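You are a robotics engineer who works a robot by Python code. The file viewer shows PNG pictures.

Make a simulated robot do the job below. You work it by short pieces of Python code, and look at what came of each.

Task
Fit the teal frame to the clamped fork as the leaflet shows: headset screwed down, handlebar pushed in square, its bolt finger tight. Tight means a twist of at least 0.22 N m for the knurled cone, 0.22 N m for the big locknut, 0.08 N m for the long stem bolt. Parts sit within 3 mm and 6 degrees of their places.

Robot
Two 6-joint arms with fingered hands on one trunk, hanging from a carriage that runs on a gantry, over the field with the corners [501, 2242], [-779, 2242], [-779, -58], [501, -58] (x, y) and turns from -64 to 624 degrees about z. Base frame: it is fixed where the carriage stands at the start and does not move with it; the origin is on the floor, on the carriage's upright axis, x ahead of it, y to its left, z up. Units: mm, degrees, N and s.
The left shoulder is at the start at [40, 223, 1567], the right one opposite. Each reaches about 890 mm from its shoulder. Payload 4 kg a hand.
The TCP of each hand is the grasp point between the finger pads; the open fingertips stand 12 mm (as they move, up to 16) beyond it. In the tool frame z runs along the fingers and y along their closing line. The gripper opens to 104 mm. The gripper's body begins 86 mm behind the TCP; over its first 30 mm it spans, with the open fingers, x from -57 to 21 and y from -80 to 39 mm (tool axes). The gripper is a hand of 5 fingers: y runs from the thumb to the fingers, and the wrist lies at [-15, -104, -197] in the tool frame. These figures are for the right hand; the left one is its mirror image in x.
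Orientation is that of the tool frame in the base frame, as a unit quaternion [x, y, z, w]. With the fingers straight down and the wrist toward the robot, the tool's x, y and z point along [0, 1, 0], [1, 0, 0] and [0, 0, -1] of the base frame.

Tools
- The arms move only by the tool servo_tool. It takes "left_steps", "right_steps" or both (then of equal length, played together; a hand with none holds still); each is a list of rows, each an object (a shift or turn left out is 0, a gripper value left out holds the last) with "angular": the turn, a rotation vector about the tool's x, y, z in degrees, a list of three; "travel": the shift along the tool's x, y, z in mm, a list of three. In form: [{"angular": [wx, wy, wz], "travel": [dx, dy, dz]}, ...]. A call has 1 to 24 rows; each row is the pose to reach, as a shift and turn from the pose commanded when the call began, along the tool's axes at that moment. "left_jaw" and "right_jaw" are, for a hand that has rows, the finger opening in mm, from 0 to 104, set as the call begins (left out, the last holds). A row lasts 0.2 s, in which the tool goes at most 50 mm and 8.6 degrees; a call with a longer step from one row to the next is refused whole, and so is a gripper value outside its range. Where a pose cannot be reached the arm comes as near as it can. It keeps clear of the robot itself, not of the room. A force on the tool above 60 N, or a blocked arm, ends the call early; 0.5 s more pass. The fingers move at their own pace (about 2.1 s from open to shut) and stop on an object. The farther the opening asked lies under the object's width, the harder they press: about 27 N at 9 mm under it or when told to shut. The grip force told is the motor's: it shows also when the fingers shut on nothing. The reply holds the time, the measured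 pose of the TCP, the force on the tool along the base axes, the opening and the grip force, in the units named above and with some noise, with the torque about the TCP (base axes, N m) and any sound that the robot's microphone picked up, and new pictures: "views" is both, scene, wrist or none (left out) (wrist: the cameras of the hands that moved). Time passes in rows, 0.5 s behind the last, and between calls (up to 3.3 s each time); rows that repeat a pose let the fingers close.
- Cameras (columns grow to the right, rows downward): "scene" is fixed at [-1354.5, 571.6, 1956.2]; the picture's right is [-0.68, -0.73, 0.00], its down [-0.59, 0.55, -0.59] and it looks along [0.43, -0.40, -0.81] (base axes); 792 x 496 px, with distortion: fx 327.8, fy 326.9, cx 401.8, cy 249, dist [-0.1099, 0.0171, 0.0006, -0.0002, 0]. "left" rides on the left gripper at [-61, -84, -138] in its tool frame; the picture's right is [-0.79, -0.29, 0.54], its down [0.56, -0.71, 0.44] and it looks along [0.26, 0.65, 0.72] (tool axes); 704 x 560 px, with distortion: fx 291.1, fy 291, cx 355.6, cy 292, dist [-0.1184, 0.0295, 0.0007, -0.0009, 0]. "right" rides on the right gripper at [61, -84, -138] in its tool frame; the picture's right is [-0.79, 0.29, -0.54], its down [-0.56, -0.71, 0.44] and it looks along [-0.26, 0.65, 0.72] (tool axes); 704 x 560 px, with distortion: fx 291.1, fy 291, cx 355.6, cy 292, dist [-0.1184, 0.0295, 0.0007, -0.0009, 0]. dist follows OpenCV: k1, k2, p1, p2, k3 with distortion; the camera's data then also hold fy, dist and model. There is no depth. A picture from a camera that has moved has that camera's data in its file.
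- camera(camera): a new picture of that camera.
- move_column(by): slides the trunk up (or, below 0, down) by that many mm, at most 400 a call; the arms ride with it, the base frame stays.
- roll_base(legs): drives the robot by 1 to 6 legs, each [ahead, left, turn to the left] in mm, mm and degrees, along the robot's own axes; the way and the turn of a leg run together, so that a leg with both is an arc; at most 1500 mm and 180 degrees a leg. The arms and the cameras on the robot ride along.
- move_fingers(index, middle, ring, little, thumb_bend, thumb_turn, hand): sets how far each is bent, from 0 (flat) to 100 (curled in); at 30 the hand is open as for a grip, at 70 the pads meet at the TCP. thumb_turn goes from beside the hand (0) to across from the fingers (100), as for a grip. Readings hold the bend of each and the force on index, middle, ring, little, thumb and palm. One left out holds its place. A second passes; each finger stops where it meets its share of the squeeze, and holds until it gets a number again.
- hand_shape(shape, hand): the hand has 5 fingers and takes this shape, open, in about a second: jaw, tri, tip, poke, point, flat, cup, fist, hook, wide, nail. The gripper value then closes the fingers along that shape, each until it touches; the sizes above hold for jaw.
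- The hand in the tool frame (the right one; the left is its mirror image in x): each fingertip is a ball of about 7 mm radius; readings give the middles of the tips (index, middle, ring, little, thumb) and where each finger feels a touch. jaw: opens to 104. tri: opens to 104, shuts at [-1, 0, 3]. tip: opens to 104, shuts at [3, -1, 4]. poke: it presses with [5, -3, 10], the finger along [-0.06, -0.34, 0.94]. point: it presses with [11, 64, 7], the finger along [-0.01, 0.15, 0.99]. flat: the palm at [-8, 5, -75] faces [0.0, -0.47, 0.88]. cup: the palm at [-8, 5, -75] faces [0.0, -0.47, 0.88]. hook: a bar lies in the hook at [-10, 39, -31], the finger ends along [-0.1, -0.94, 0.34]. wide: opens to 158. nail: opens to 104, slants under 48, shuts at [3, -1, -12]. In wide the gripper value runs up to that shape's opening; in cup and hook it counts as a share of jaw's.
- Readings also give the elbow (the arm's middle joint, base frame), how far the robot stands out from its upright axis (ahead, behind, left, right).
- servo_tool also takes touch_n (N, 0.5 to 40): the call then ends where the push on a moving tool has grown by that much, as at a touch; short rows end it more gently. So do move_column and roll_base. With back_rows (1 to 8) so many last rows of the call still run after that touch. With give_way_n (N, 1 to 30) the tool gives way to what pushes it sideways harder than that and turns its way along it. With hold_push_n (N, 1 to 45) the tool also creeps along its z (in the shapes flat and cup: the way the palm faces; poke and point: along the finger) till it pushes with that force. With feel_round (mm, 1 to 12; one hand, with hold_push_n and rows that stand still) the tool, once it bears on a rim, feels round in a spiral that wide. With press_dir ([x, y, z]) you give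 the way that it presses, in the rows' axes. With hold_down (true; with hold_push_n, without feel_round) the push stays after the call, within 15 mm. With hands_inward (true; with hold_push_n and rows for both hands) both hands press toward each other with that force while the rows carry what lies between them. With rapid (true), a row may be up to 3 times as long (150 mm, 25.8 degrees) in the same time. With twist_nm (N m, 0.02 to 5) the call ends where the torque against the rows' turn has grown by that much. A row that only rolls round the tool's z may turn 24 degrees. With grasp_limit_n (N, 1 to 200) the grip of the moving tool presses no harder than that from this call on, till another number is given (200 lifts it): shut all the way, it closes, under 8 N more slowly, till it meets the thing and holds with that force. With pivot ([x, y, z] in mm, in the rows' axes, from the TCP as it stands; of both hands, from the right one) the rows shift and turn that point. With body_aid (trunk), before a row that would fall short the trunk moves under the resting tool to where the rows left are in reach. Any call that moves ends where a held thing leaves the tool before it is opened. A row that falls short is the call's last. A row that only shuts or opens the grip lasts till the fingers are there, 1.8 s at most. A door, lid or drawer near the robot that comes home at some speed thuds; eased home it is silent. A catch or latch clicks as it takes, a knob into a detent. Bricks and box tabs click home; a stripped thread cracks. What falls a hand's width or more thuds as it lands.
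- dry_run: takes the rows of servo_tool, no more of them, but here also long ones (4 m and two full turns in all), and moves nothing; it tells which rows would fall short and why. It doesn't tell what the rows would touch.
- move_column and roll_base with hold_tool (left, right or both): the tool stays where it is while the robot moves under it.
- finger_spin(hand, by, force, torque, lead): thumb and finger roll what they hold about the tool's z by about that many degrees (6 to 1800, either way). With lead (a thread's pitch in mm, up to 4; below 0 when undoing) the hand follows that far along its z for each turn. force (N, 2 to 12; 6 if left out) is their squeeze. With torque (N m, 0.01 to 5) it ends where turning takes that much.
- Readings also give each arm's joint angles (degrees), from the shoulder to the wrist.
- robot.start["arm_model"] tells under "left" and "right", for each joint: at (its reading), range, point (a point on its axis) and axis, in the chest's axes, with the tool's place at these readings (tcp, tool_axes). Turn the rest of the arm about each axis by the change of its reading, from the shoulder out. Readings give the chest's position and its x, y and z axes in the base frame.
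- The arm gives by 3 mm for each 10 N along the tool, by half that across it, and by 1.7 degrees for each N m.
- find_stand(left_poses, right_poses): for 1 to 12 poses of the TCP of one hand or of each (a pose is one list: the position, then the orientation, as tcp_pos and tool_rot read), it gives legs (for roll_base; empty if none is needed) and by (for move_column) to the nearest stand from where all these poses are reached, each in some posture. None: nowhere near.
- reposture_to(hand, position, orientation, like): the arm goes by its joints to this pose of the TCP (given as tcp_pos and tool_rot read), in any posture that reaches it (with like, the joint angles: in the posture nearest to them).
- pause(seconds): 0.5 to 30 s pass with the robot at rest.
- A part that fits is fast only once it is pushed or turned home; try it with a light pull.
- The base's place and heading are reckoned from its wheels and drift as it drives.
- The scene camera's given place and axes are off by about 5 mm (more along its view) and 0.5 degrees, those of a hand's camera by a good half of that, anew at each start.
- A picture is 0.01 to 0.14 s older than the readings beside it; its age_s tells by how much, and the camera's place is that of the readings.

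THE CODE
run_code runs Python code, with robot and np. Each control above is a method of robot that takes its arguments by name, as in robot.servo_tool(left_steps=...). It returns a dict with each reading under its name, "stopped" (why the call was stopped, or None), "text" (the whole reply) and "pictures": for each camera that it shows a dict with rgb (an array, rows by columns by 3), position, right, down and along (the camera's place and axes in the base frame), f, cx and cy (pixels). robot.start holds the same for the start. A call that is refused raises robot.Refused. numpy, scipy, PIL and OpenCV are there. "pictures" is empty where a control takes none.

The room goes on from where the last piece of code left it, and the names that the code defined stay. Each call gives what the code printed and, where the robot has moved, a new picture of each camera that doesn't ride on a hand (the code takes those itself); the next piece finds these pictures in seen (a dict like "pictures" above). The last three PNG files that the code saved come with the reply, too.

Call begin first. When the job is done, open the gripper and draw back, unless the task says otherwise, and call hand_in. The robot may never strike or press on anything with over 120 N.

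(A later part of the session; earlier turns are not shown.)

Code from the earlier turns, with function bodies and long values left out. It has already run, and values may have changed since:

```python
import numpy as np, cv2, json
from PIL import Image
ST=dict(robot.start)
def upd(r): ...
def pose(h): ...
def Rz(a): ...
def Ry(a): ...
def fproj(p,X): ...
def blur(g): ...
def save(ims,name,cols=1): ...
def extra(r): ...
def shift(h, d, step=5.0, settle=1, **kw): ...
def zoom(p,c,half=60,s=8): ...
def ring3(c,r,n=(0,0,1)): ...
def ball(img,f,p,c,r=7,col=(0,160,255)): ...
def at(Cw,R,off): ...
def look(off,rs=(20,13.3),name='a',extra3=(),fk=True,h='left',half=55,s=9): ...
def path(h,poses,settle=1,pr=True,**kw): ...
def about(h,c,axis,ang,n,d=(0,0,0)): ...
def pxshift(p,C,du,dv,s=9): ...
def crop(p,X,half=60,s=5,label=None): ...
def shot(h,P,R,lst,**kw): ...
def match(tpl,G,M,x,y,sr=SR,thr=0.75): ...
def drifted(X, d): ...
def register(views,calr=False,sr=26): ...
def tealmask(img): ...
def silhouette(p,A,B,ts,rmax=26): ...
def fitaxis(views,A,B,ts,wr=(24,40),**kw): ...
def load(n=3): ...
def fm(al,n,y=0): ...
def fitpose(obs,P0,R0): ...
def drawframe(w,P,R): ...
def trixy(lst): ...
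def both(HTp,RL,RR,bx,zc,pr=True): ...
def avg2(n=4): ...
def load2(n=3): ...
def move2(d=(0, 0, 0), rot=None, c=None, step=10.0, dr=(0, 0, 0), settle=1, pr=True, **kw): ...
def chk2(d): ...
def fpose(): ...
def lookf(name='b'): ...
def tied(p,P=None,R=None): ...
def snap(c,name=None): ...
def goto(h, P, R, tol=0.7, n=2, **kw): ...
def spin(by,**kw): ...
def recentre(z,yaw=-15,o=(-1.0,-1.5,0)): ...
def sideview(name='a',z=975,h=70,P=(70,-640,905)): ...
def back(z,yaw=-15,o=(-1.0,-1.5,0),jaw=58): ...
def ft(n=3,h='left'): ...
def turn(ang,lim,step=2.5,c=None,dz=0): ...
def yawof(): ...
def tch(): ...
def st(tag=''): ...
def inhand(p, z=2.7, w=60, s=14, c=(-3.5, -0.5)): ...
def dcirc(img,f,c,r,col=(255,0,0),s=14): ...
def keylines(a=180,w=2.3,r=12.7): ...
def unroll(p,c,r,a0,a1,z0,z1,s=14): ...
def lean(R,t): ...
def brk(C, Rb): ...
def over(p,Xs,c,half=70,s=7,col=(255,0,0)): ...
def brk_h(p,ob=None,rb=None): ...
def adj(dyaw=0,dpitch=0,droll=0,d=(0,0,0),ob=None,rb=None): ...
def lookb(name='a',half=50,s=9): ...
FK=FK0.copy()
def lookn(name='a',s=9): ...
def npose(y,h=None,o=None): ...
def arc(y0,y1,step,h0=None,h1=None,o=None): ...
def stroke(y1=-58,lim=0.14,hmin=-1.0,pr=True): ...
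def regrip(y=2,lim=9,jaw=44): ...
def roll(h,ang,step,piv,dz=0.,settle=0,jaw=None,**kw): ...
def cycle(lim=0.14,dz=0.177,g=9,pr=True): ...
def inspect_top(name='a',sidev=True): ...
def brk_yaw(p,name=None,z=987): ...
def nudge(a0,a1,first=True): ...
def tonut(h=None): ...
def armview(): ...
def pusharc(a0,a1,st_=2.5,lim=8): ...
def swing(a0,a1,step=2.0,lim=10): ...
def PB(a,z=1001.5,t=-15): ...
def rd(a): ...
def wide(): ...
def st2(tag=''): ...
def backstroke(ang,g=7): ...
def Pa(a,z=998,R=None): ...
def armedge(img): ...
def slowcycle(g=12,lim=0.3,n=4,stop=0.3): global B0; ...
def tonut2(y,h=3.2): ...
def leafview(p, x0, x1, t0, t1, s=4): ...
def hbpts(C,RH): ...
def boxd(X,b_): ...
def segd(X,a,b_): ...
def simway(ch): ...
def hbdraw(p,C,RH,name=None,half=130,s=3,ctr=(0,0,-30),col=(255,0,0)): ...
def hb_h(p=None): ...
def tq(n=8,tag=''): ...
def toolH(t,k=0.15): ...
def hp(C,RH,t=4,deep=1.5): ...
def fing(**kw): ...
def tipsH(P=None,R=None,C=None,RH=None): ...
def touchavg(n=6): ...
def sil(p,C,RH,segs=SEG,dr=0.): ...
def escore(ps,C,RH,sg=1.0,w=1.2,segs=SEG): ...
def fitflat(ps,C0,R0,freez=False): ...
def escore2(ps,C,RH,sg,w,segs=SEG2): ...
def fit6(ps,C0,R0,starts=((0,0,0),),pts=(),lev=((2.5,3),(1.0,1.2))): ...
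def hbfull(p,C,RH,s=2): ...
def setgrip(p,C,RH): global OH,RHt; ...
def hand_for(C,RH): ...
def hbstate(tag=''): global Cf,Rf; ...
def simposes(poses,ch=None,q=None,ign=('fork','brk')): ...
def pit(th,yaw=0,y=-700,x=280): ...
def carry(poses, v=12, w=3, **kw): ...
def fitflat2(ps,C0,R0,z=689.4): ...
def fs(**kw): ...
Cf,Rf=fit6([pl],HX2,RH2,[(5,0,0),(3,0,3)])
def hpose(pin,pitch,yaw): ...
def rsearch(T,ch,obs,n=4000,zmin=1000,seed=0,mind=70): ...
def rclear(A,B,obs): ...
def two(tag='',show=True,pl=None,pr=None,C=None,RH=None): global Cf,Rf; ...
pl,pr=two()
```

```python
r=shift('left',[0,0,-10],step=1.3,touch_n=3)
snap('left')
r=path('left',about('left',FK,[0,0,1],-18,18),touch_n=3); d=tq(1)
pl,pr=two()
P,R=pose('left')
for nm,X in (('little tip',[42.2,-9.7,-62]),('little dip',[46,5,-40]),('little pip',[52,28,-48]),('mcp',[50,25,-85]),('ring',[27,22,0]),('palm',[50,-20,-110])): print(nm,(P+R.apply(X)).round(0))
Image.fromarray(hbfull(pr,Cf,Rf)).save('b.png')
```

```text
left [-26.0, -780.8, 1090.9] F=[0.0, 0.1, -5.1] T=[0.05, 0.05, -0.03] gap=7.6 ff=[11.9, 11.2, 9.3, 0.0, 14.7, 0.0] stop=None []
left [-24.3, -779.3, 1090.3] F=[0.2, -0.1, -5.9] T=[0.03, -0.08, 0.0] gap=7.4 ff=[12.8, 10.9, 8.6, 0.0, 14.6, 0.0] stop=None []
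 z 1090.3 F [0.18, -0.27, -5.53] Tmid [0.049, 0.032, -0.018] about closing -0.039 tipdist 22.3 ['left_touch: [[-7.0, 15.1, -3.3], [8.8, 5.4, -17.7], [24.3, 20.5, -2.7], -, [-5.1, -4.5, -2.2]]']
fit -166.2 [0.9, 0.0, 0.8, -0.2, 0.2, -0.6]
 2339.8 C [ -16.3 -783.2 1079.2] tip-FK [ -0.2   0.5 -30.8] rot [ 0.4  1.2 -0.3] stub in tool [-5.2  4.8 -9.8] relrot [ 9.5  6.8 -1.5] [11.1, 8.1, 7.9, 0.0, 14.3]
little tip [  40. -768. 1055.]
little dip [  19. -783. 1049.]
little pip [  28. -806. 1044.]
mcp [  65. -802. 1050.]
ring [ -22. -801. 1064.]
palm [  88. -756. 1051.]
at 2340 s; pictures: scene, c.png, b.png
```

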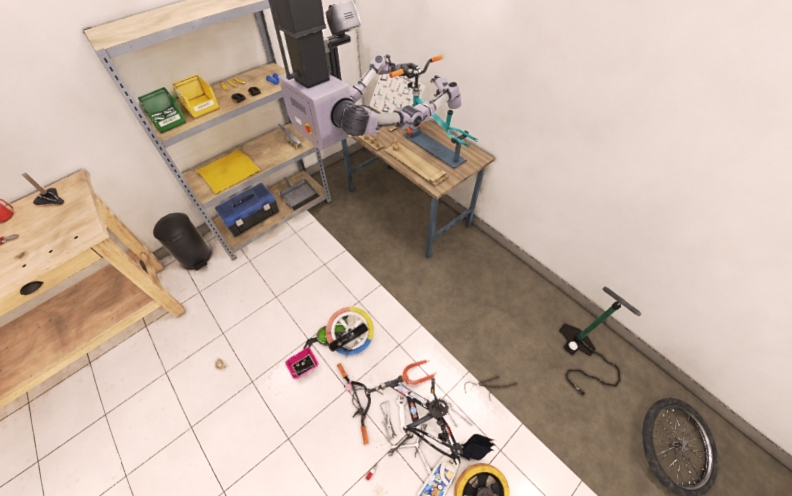

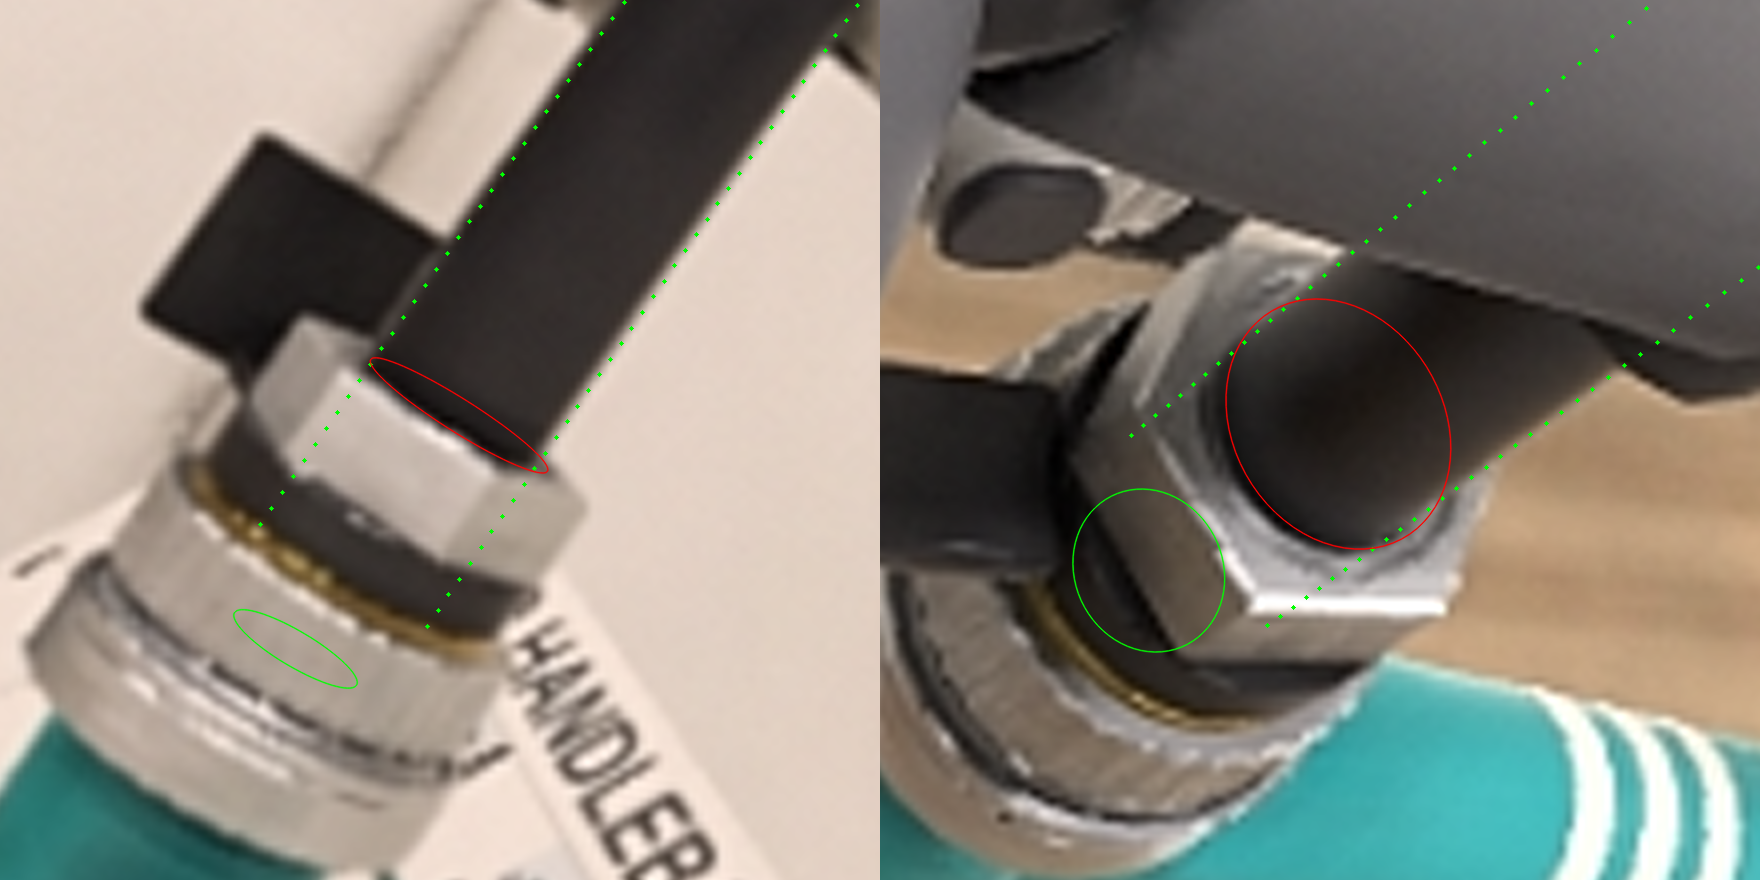

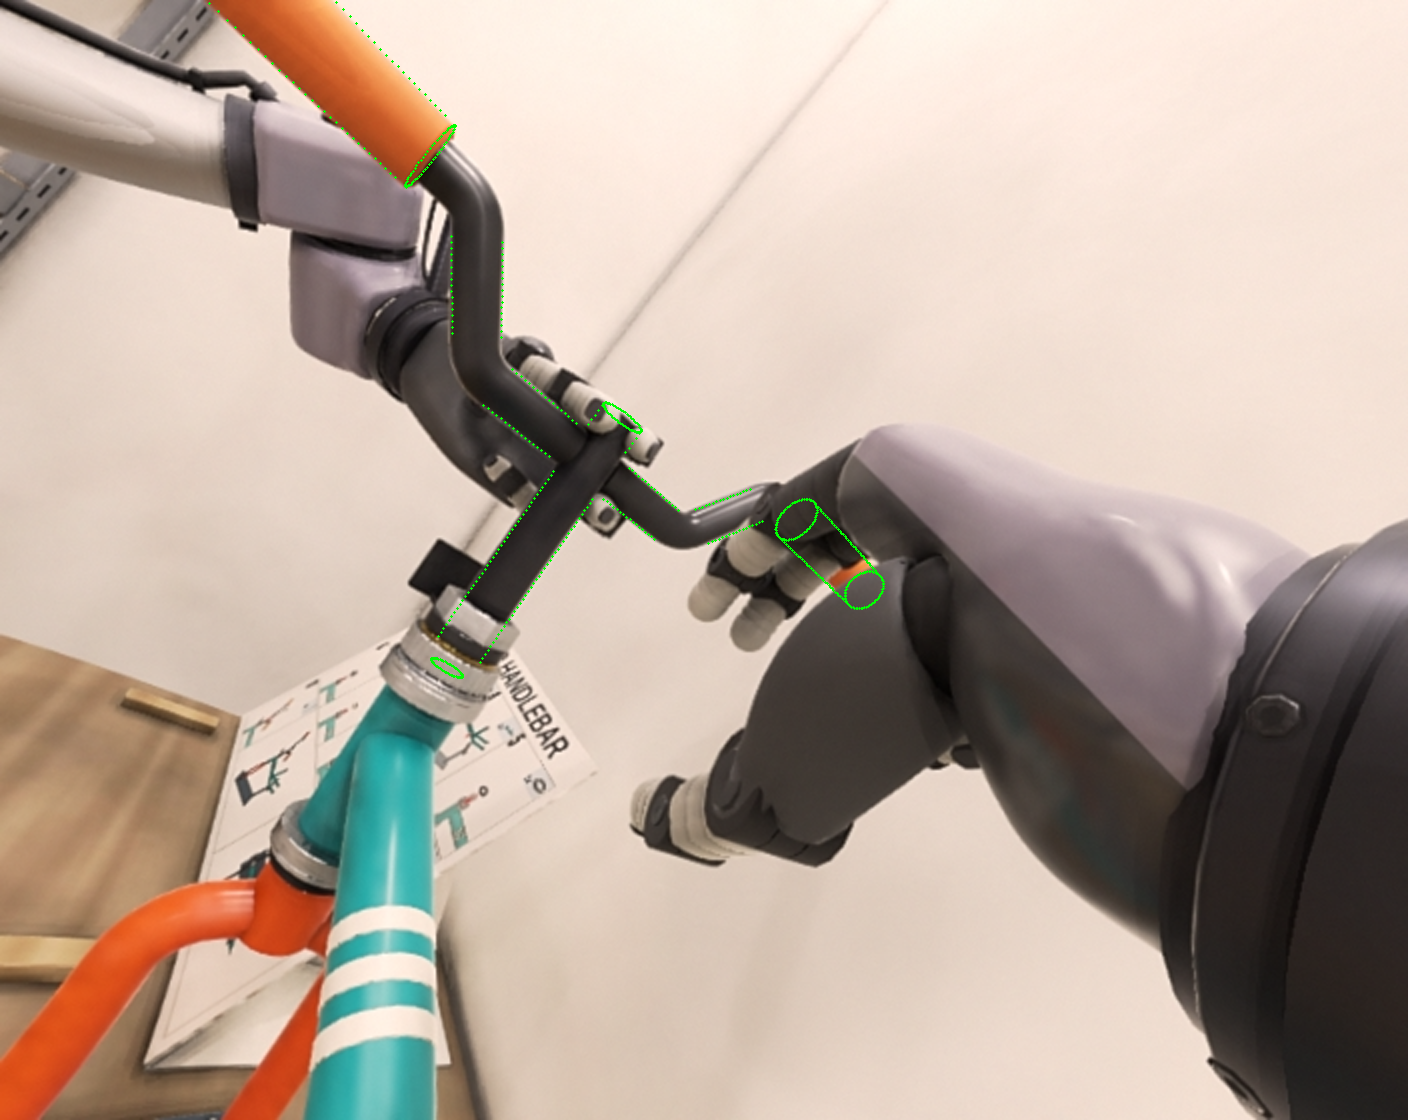

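```python
r=shift('left',[-0.8,0,-19],step=1.2,touch_n=3); d=tq(2)
pl,pr=two(show=False)
i1,f=zoom(pr,fproj(pr,FK+[20,0,25])[0],55,8); i2,f=zoom(pl,fproj(pl,FK+[35,0,15])[0],55,8)
save([i1,i2],'c',2)
```

```text
left [-24.6, -779.3, 1090.0] F=[1.4, -0.8, -5.4] T=[0.0, -0.01, 0.0] gap=7.5 ff=[12.1, 11.7, 9.7, 0.0, 15.1, 0.0] stop=stopped in row 2 (left hand): the force on the tool changed by as much as was asked; the commanded pose now lies on the row's line, as far along as the tool got []
 z 1090.0 F [0.23, -0.22, -4.93] Tmid [-0.014, 0.009, -0.023] about closing -0.010 tipdist 22.3 ['left_touch: [[-7.1, 15.4, -1.5], [8.2, 5.2, -16.9], [26.2, 19.5, -3.3], -, [-4.7, -3.9, -2.6]]']
fit -167.1 [1.8, -0.5, 0.3, 0.1, 0.5, -0.2]
 2341.8 C [ -14.4 -783.8 1079.2] tip-FK [  0.5  -0.2 -30.7] rot [ 0.3  1.8 -0.4] stub in tool [ -5.3   5.4 -11.7] relrot [ 9.6  7.3 -1.6] [12.0, 11.5, 9.6, 0.0, 15.2]
at 2342 s; pictures: scene, c.png
```

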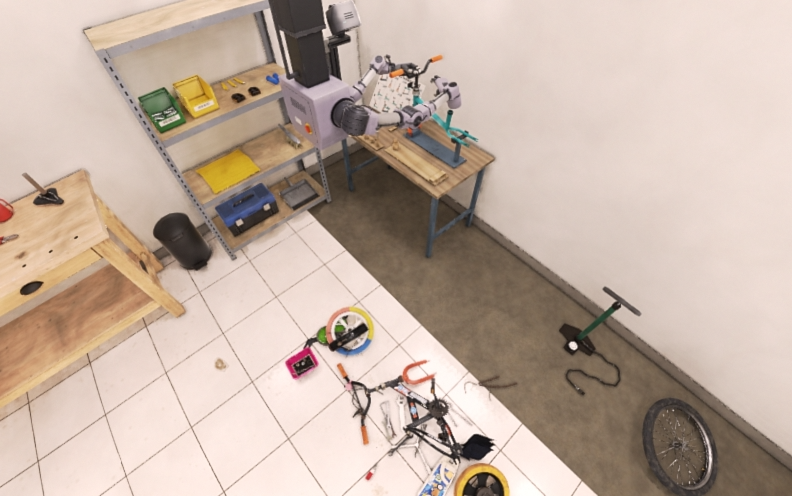

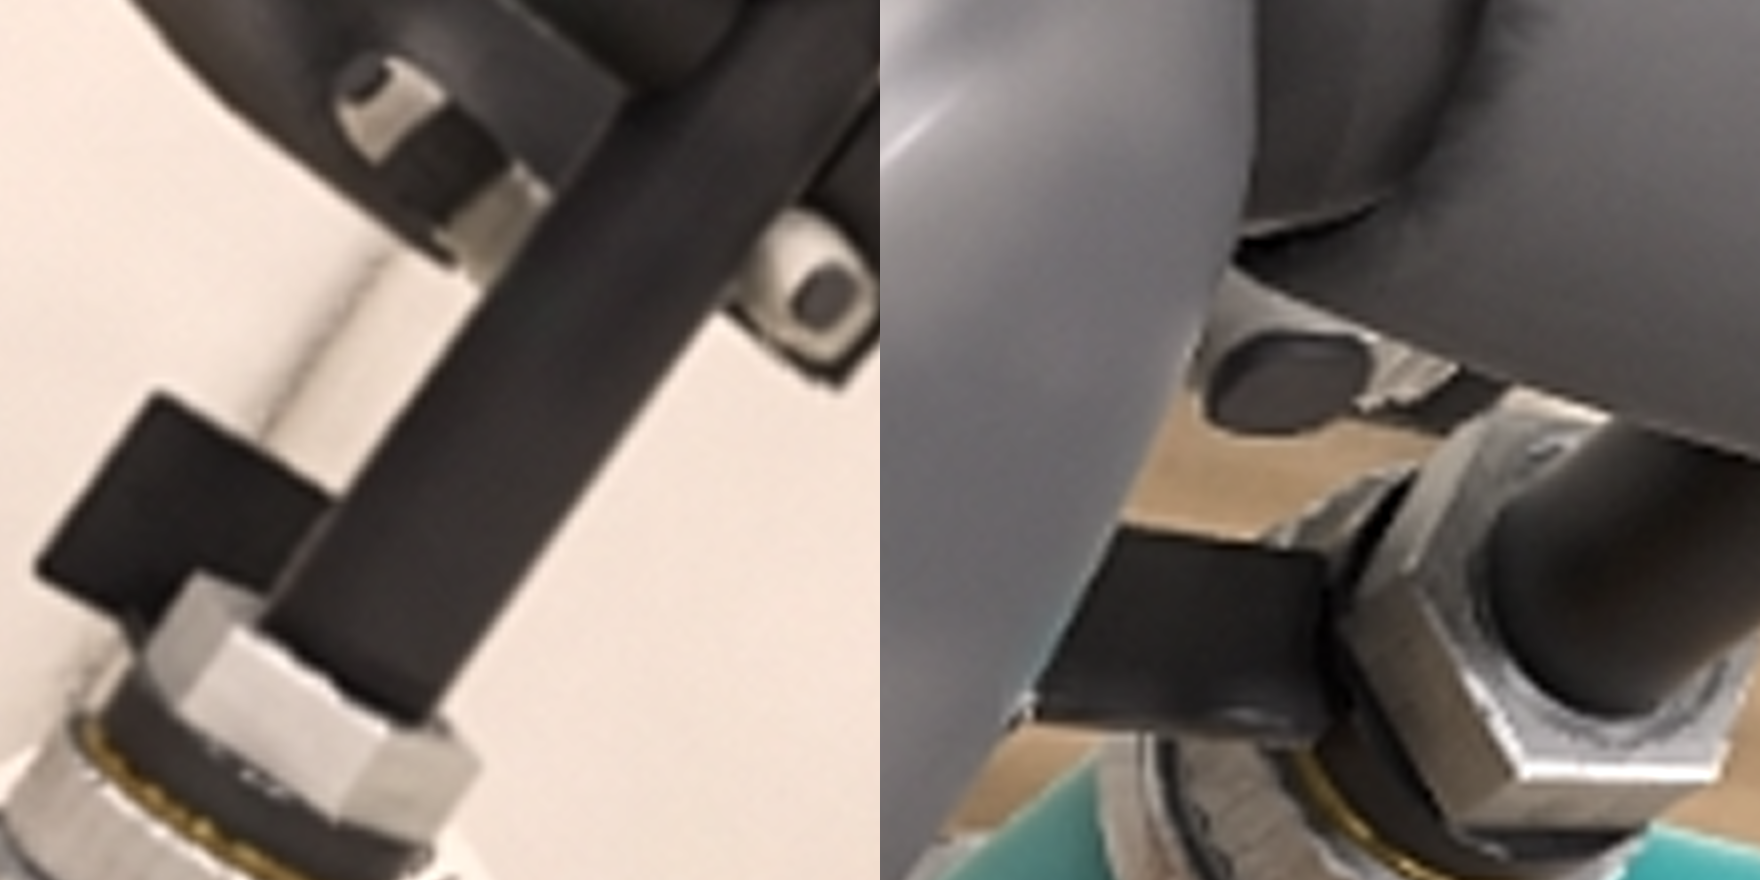

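```python
r=shift('left',[-0.8,0,-20],step=1.2,touch_n=4); d=tq(2)
pl,pr=two(show=False)
i1,f=zoom(pr,fproj(pr,FK+[20,0,25])[0],55,8); i2,f=zoom(pl,fproj(pl,FK+[35,0,15])[0],55,8)
save([i1,i2],'c',2)
```

```text
left [-25.9, -778.0, 1083.3] F=[0.2, 0.3, -5.5] T=[0.02, -0.07, 0.02] gap=7.5 ff=[11.9, 11.8, 10.0, 0.0, 15.6, 0.0] stop=stopped in row 9 (left hand): the force on the tool changed by as much as was asked; the commanded pose now lies on the row's line, as far along as the tool got []
 z 1083.3 F [-0.12, 0.98, -7.18] Tmid [0.005, 0.004, 0.012] about closing -0.003 tipdist 22.3 ['left_touch: [[-7.2, 14.8, -1.5], [8.7, 3.8, -17.7], [25.5, 19.8, -2.3], -, [-4.9, -3.4, -2.7]]']
fit -159.8 [0.3, -0.8, 0.3, 0.5, 1.4, -1.0]
 2345.1 C [ -15.6 -783.7 1072.5] tip-FK [ -3.3   1.1 -37.3] rot [ 0.9  3.2 -1.4] stub in tool [ -5.6   6.3 -12. ] relrot [10.1  8.8 -2.6] [11.9, 11.9, 10.2, 0.0, 15.5]
at 2345 s; pictures: scene, c.png
```

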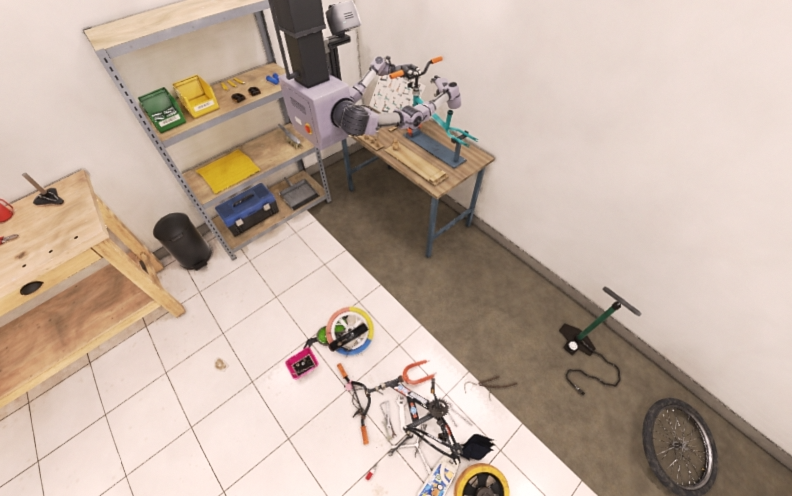

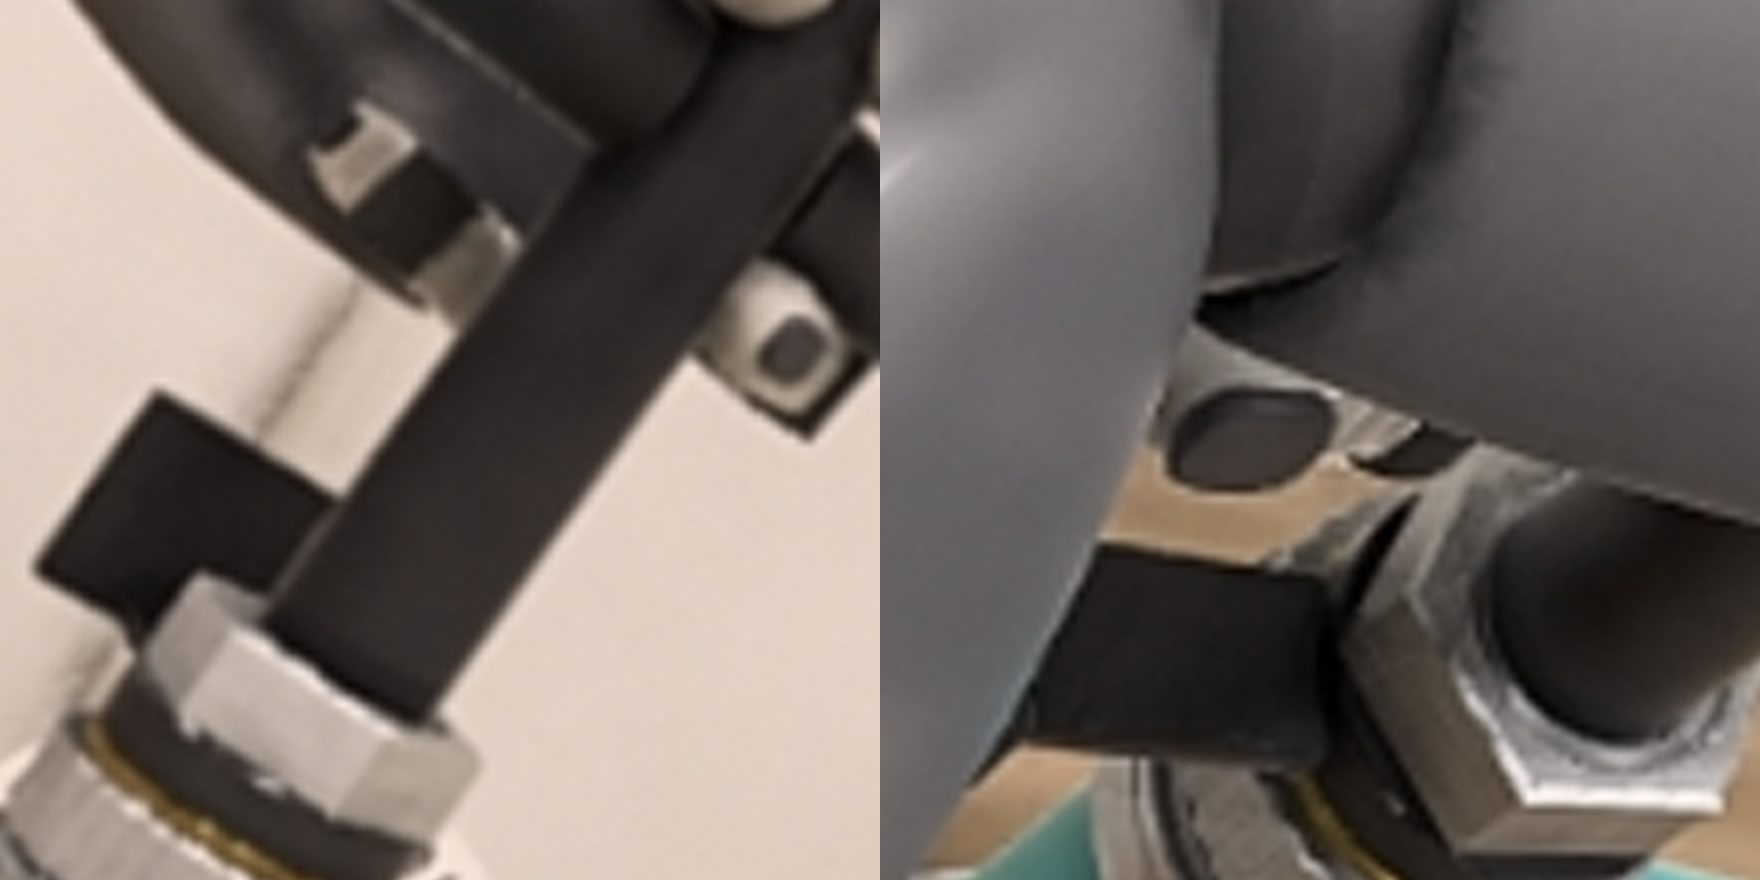

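```python
for i in range(4):
    r=upd(robot.pause(seconds=0.5)); print(r['left_ft_force'],r['left_mean force'],r['left_wrist_torque'],r['left_finger forces'],extra(r))
r=shift('left',[0,0,-14],step=1,touch_n=8); d=tq(3); print(ST['left_finger forces'])
pl=snap('left'); pr=snap('right')
i1,f=zoom(pr,fproj(pr,FK+[20,0,25])[0],55,8); i2,f=zoom(pl,fproj(pl,FK+[35,0,15])[0],55,8)
save([i1,i2],'c',2)
```

```text
[-0.1, 0.7, -8.2] [-0.29, 1.45, -7.05] [0.04, -0.06, 0.05] [11.8, 11.7, 10.1, 0.0, 15.5, 0.0] []
[0.6, 1.8, -8.9] [-0.22, 1.29, -7.67] [0.02, -0.01, 0.02] [11.9, 11.8, 10.3, 0.0, 15.5, 0.0] []
[0.0, 1.7, -7.8] [-0.1, 1.15, -7.6] [0.04, -0.05, 0.01] [11.9, 11.8, 10.4, 0.0, 15.5, 0.1] []
[-0.6, 1.3, -7.9] [0.24, 1.02, -7.92] [0.04, -0.04, 0.04] [11.9, 11.9, 10.3, 0.0, 15.4, 0.0] []
left [-25.5, -778.4, 1069.9] F=[1.0, 1.1, -2.7] T=[-0.01, -0.16, 0.06] gap=7.5 ff=[13.1, 13.9, 7.3, 0.1, 15.9, 0.0] stop=None []
 z 1070.0 F [1.45, 0.83, -5.93] Tmid [-0.013, -0.121, 0.011] about closing 0.122 tipdist 22.3 ['left_touch: [[-6.4, 14.7, -1.8], [8.9, 1.6, -16.1], [25.3, 19.4, -2.3], -, [-5.2, -5.2, -2.8]]']
[13.4, 14.0, 7.7, 0.1, 15.7, 0.1]
at 2352 s; pictures: scene, c.png
```

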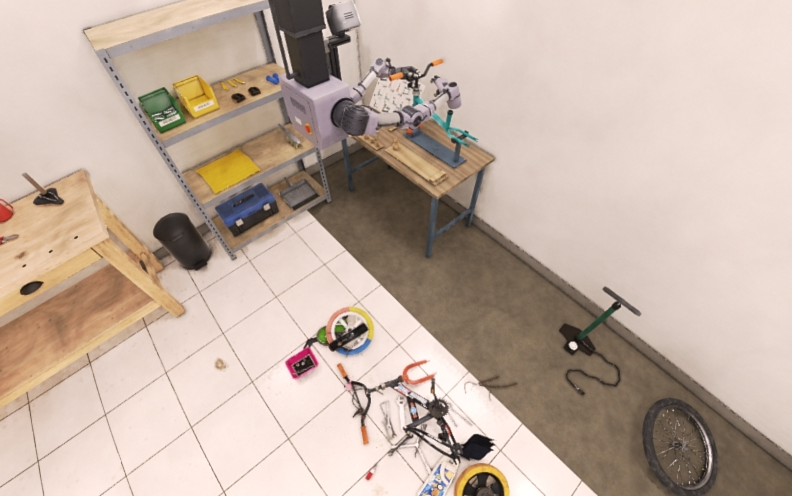

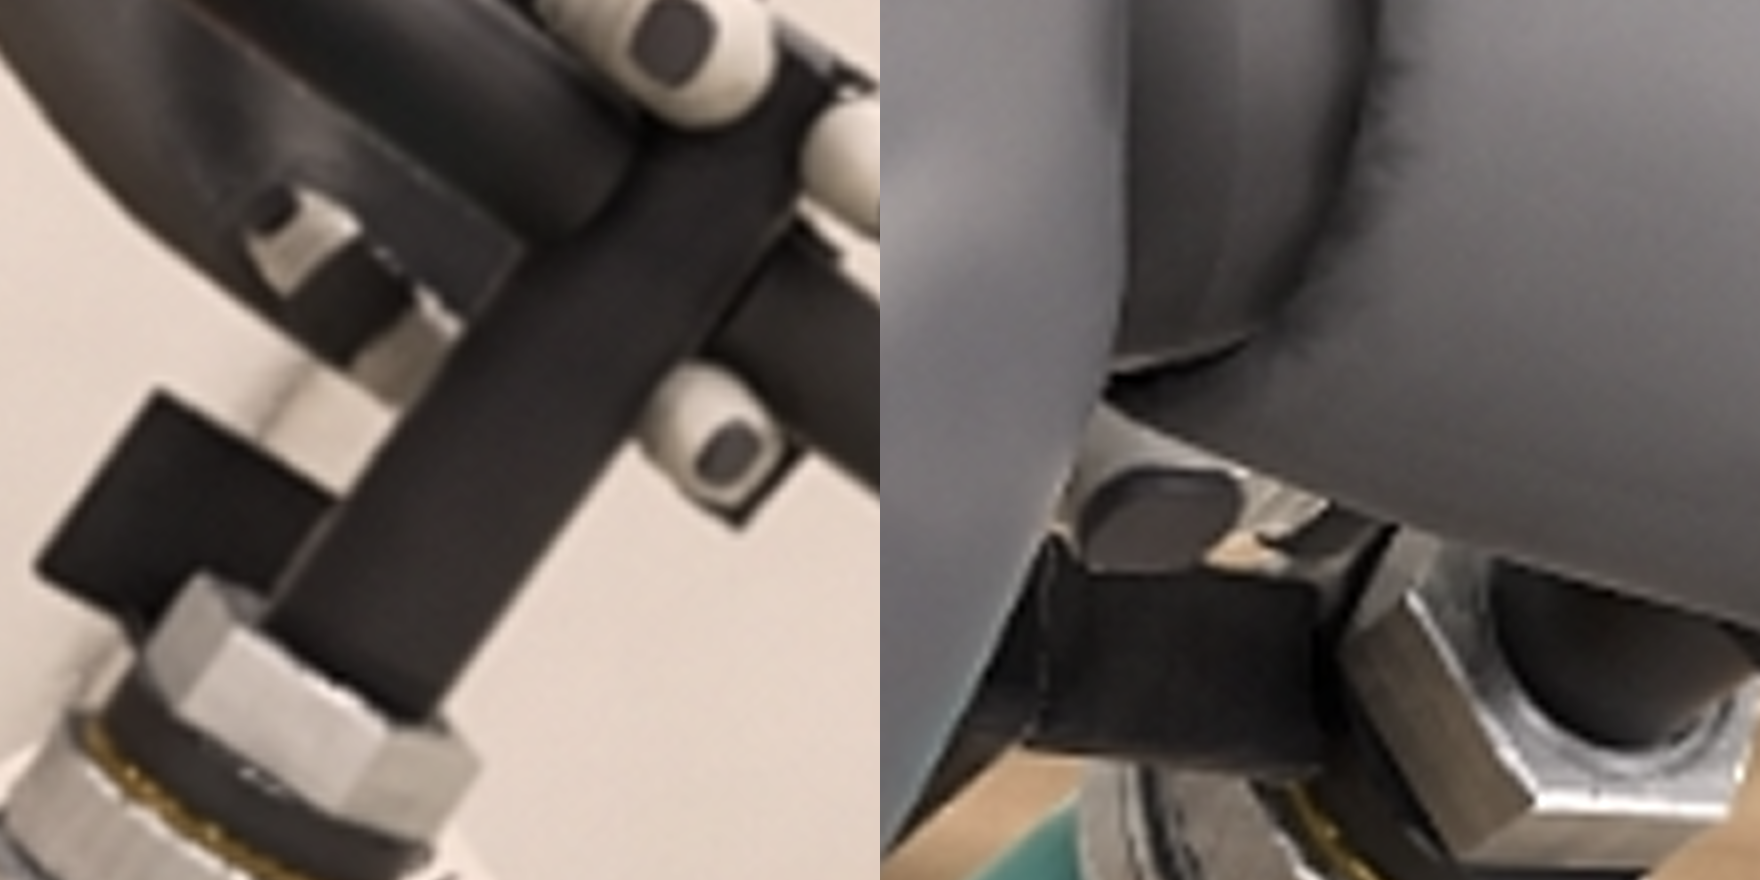

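```python
r=shift('left',[0.8,0.4,-8],step=0.8,touch_n=8); d=tq(3); print(ST['left_finger forces'])
pl=snap('left'); pr=snap('right')
i1,f=zoom(pr,fproj(pr,FK+[20,0,25])[0],55,8); i2,f=zoom(pl,fproj(pl,FK+[35,0,15])[0],55,8)
save([i1,i2],'c',2)
```

```text
left [-25.9, -779.0, 1065.4] F=[-0.3, 2.4, 0.5] T=[-0.01, -0.19, 0.0] gap=7.5 ff=[12.9, 13.9, 7.1, 0.0, 16.5, 0.0] stop=None []
 z 1065.3 F [-0.92, 2.83, 0.53] Tmid [0.001, -0.19, -0.006] about closing 0.187 tipdist 22.3 ['left_touch: [[-7.0, 14.0, -2.3], [9.3, 0.7, -15.8], [24.7, 17.9, -1.4], -, [-5.0, -5.3, -3.2]]']
[13.0, 13.6, 7.0, 0.0, 16.5, 0.0]
at 2356 s; pictures: scene, c.png
```

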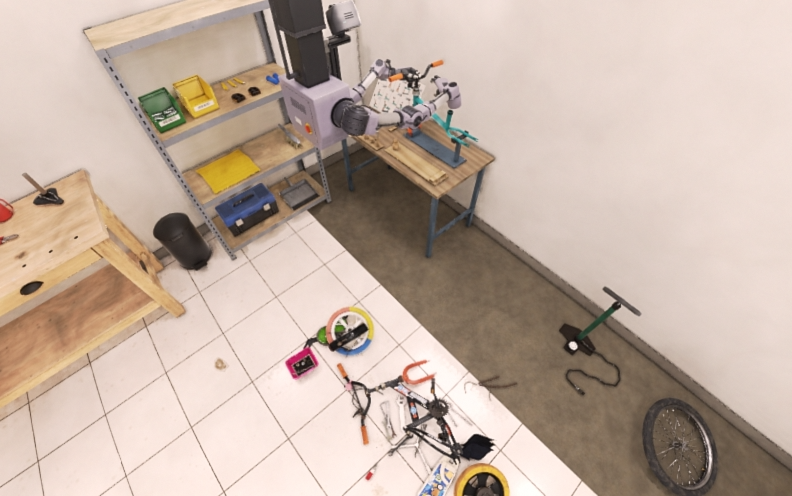

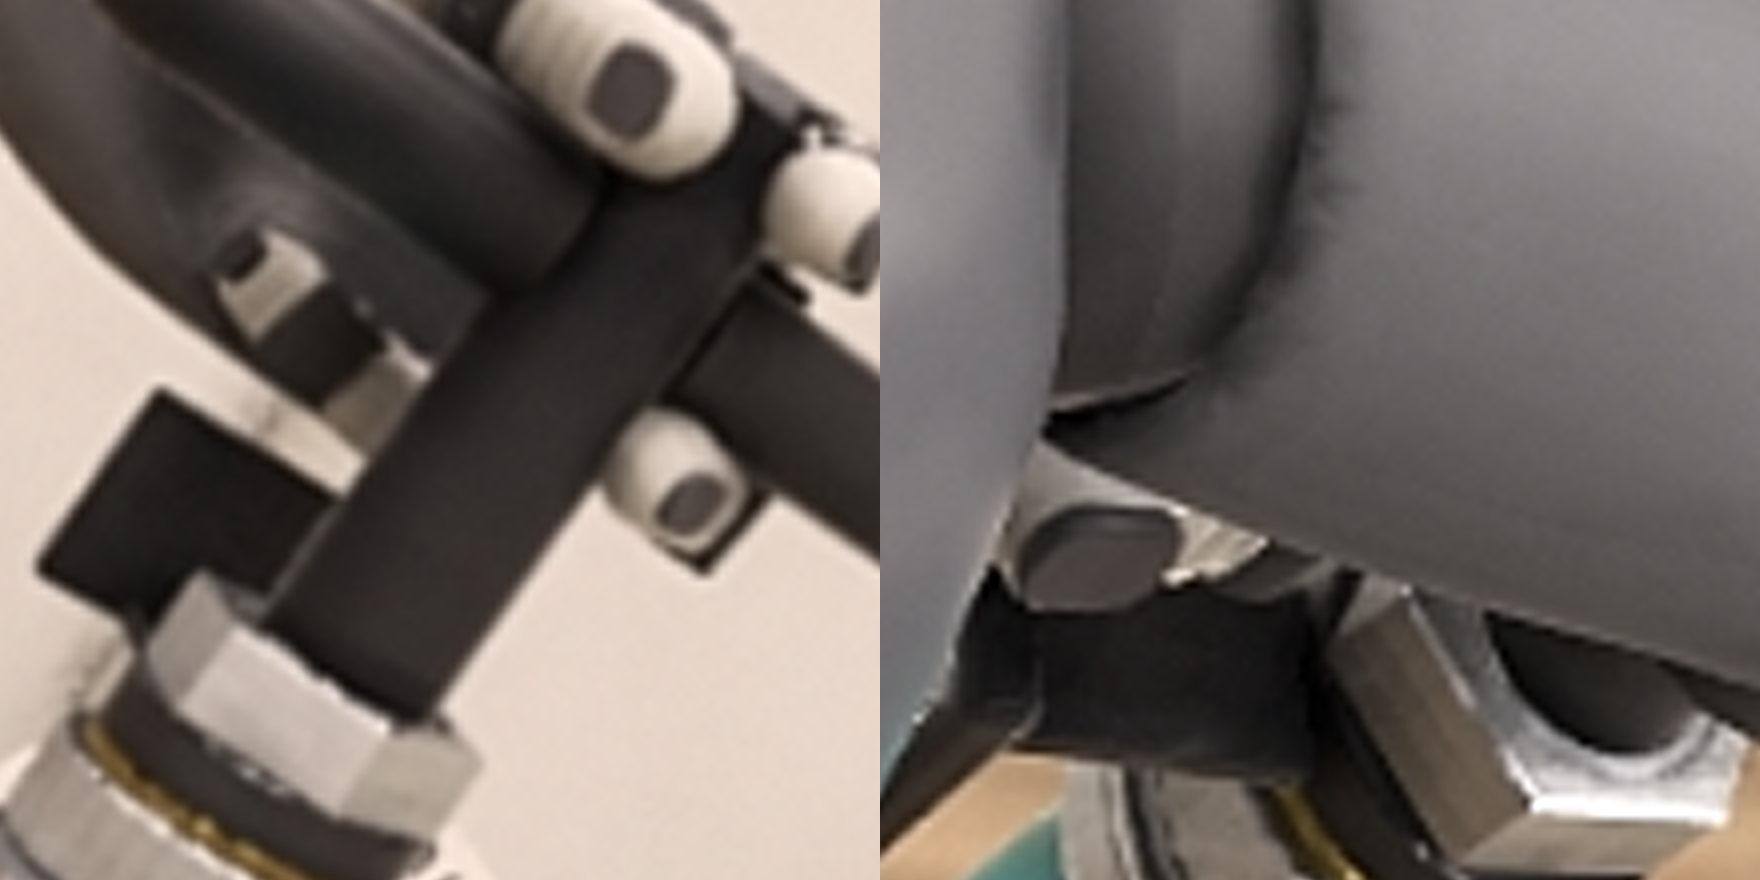

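```python
fs(index=60,thumb_bend=61,ring=56,middle=90)
fs(index=57,thumb_bend=56,ring=52,middle=92)
d=tq(2); print(ST['left_finger forces'])
pl=snap('left'); pr=snap('right')
i1,f=zoom(pr,fproj(pr,FK+[0,0,40])[0],55,8); i2,f=zoom(pl,fproj(pl,FK+[0,0,55])[0],110,4)
save([i1,i2],'c',2)
```

```text
{'index': 60, 'thumb_bend': 61, 'ring': 56, 'middle': 90} bend [60.0, 90.0, 52.0, 96.0, 56.0, 98.0] ff [0.0, 0.0, 0.9, 0.0, 1.3] F [0.1, -1.0, 1.5] T [0.05, 0.01, -0.05] None
     [[-7.3, 18.8, 4.8], [10.0, -13.3, -40.2], [28.0, 29.8, 3.0], [-2.9, -28.9, 2.6]] ['left_touch: [-, -, [23.1, 31.9, -1.0], -, [4.2, -32.7, -7.4]]']
{'index': 57, 'thumb_bend': 56, 'ring': 52, 'middle': 92} bend [56.0, 92.0, 55.0, 96.0, 52.0, 98.0] ff [0.0, 0.1, 1.1, 0.0, 1.8] F [0.8, -1.7, 0.7] T [0.09, 0.0, 0.04] None
     [[-8.2, 26.6, 4.3], [9.9, -12.9, -42.7], [28.1, 26.5, 1.9], [-3.1, -35.2, 1.9]] ['left_touch: [-, -, [22.7, 28.3, -1.5], -, [3.5, -38.4, -8.0]]']
 z 1063.3 F [-0.32, -1.07, 0.67] Tmid [0.091, -0.002, -0.005] about closing 0.000 tipdist 51.8 ['left_touch: [-, -, [23.4, 29.2, -0.9], -, [4.5, -38.0, -8.9]]']
[0.1, 0.1, 1.3, 0.0, 2.2, 0.0]
at 2359 s; pictures: scene, c.png
```

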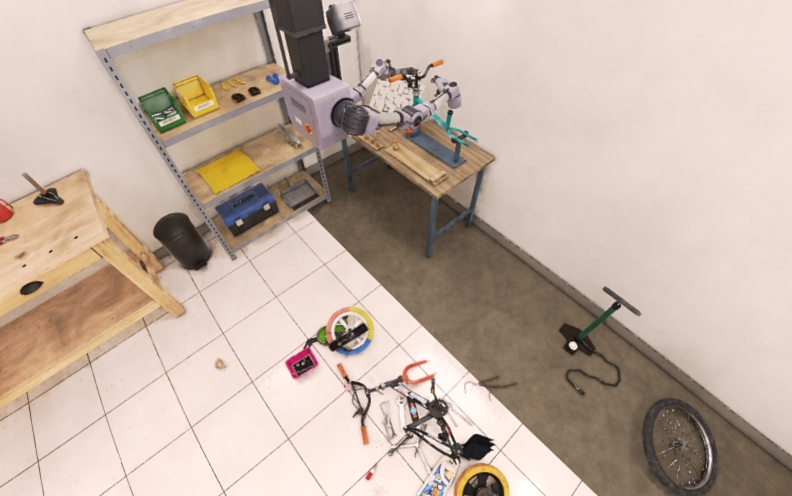

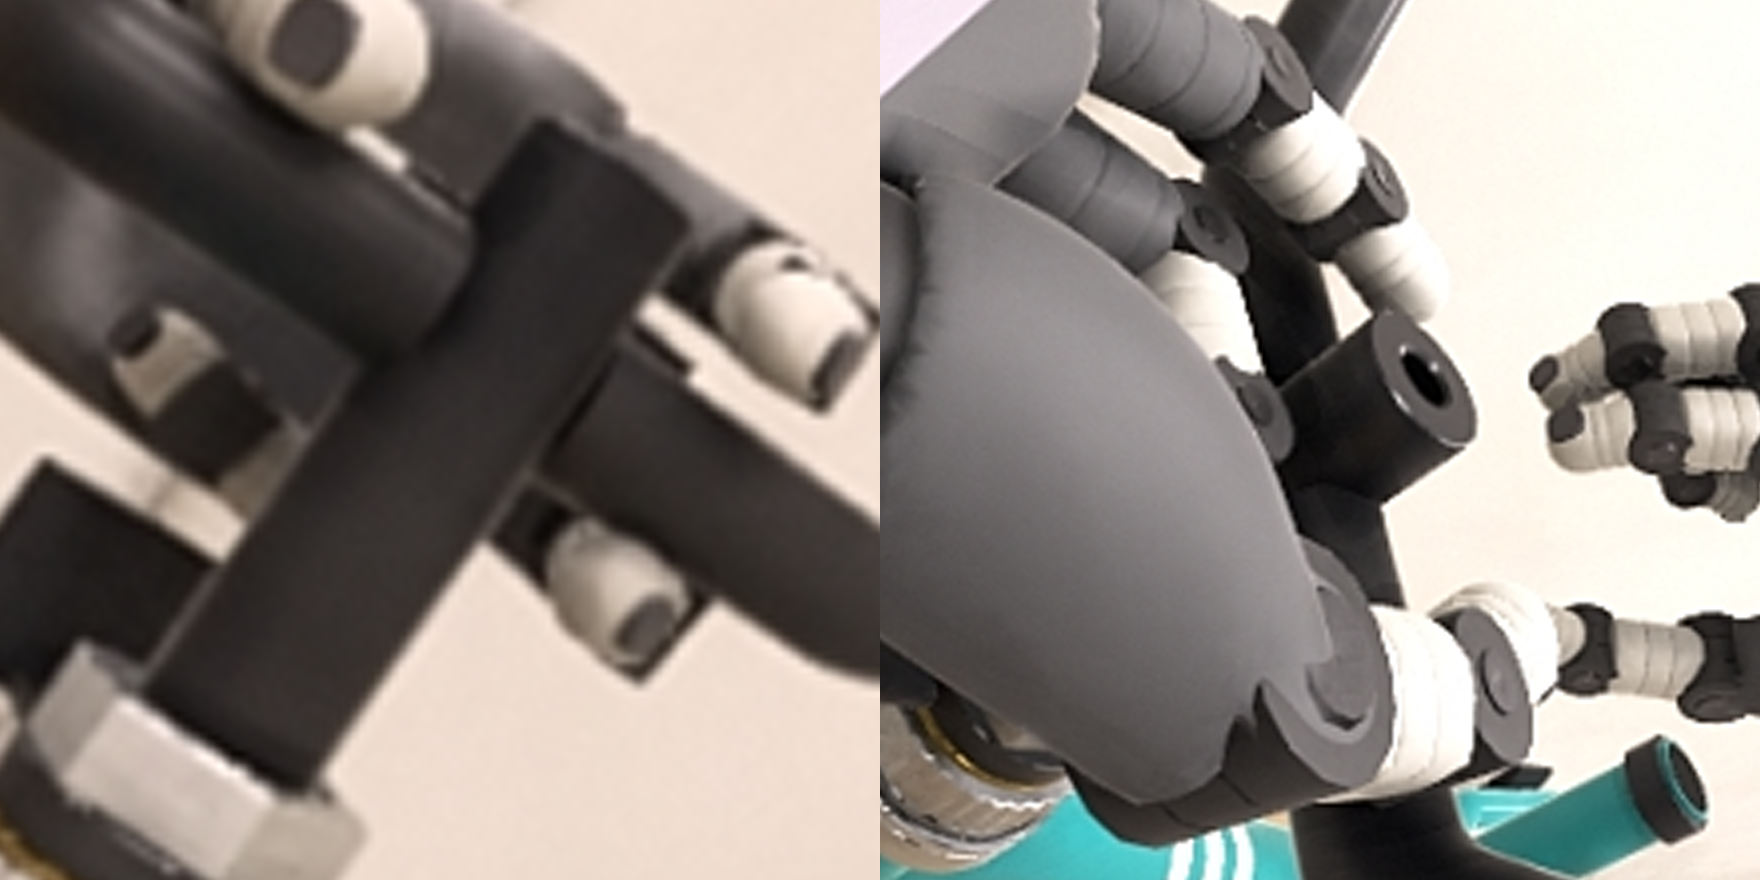

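```python
path('left',about('left',[-18,-783,1053],[1,0,0],4,4,(0,0,0.6))); print(tch())
r=shift('left',[22,0,0.5],step=2,touch_n=4); print(tch())
if not r['stopped']:
    r=shift('left',[30,0,15],step=4,touch_n=4); print(tch())
pl=snap('left'); pr=snap('right')
Image.fromarray(np.hstack([pl['rgb'],pr['rgb']])).save('b.png')
```

```text
left [-27.1, -779.9, 1064.3] F=[-0.2, -2.0, 0.3] T=[0.07, -0.03, 0.01] gap=56.0 ff=[0.0, 0.1, 0.4, 0.0, 1.4, 0.0] stop=stopped in row 4 (left hand): the held thing left the tool; the commanded pose is now the measured one []
['left_touch: [-, -, [22.0, 30.8, -1.6], -, [1.8, -54.6, -15.0]]']
left [-14.8, -781.5, 1066.1] F=[0.0, -1.8, 0.5] T=[0.01, 0.0, -0.04] gap=60.8 ff=[0.1, 0.0, 0.0, 0.0, 2.5, 0.1] stop=stopped in row 7 (left hand): the held thing left the tool; the commanded pose is now the measured one []
['left_touch: [-, -, -, -, [4.1, -56.6, -3.0]]']
at 2363 s; pictures: scene, b.png
```

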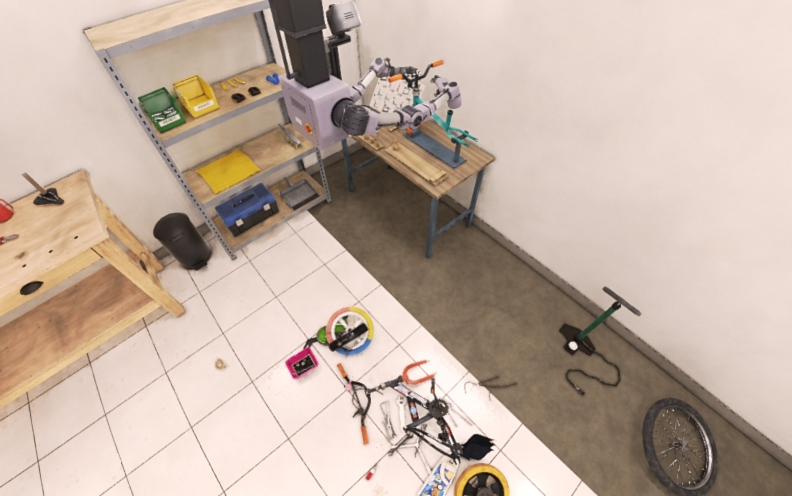

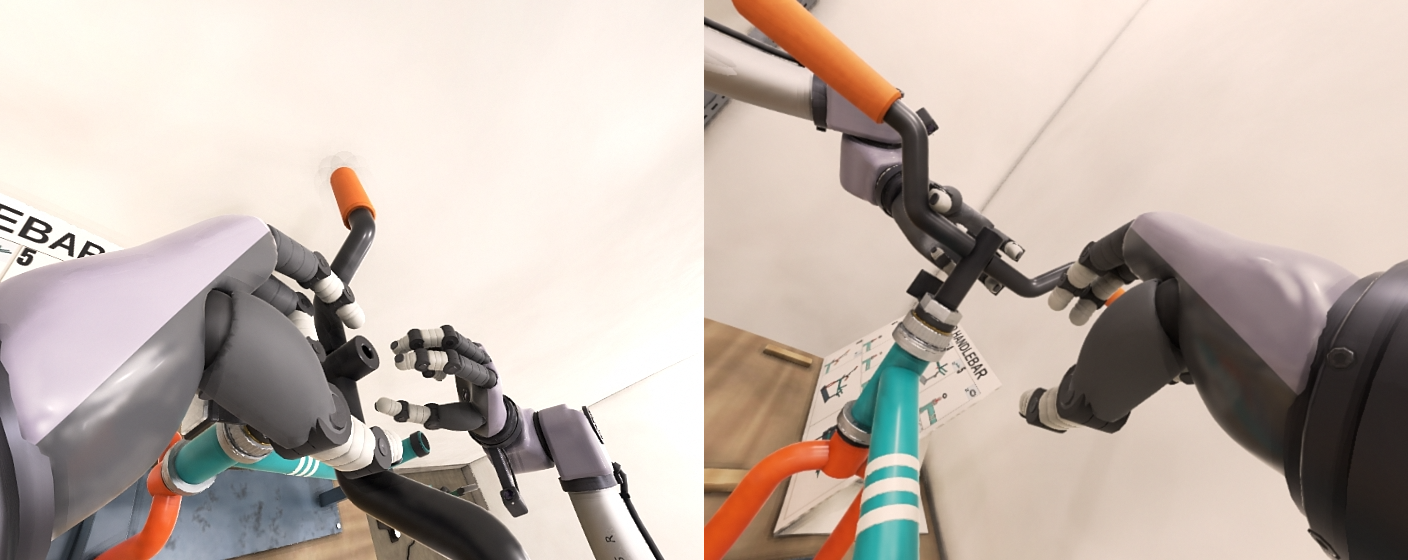

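```python
print(ST['left_fingertips'],ST['left_bend'])
for d_ in ([12,-1,2],[12,0,2],[30,0,15]):
    r=shift('left',d_,step=2 if d_[0]<20 else 4,touch_n=5); print(tch())
pl=snap('left'); pr=snap('right')
Image.fromarray(np.hstack([pl['rgb'],pr['rgb']])).save('b.png')
```

```text
[[-8.2, 26.6, 4.3], [9.9, -12.9, -42.7], [29.0, 31.4, 0.4], [42.2, -9.7, -62.0], [-0.5, -50.4, 2.6]] [56.0, 92.0, 52.0, 96.0, 38.0, 98.0]
left [-4.7, -782.4, 1069.0] F=[-1.6, -2.6, -0.2] T=[-0.02, 0.02, 0.07] gap=62.4 ff=[0.0, 0.0, 0.1, 0.1, 2.7, 0.1] stop=None []
['left_touch: [-, -, -, -, [4.7, -58.5, -0.1]]']
left [8.0, -783.4, 1070.2] F=[-0.6, -2.2, 1.4] T=[0.08, 0.05, 0.04] gap=63.7 ff=[0.1, 0.0, 0.0, 0.0, 2.2, 0.0] stop=None []
['left_touch: [-, -, -, -, [5.1, -59.2, 4.0]]']
left [37.2, -782.2, 1086.7] F=[0.7, 0.0, 0.8] T=[0.02, -0.01, -0.01] gap=71.7 ff=[0.0, 0.0, 0.1, 0.0, 0.1, 0.1] stop=None []
[]
at 2369 s; pictures: scene, b.png
```

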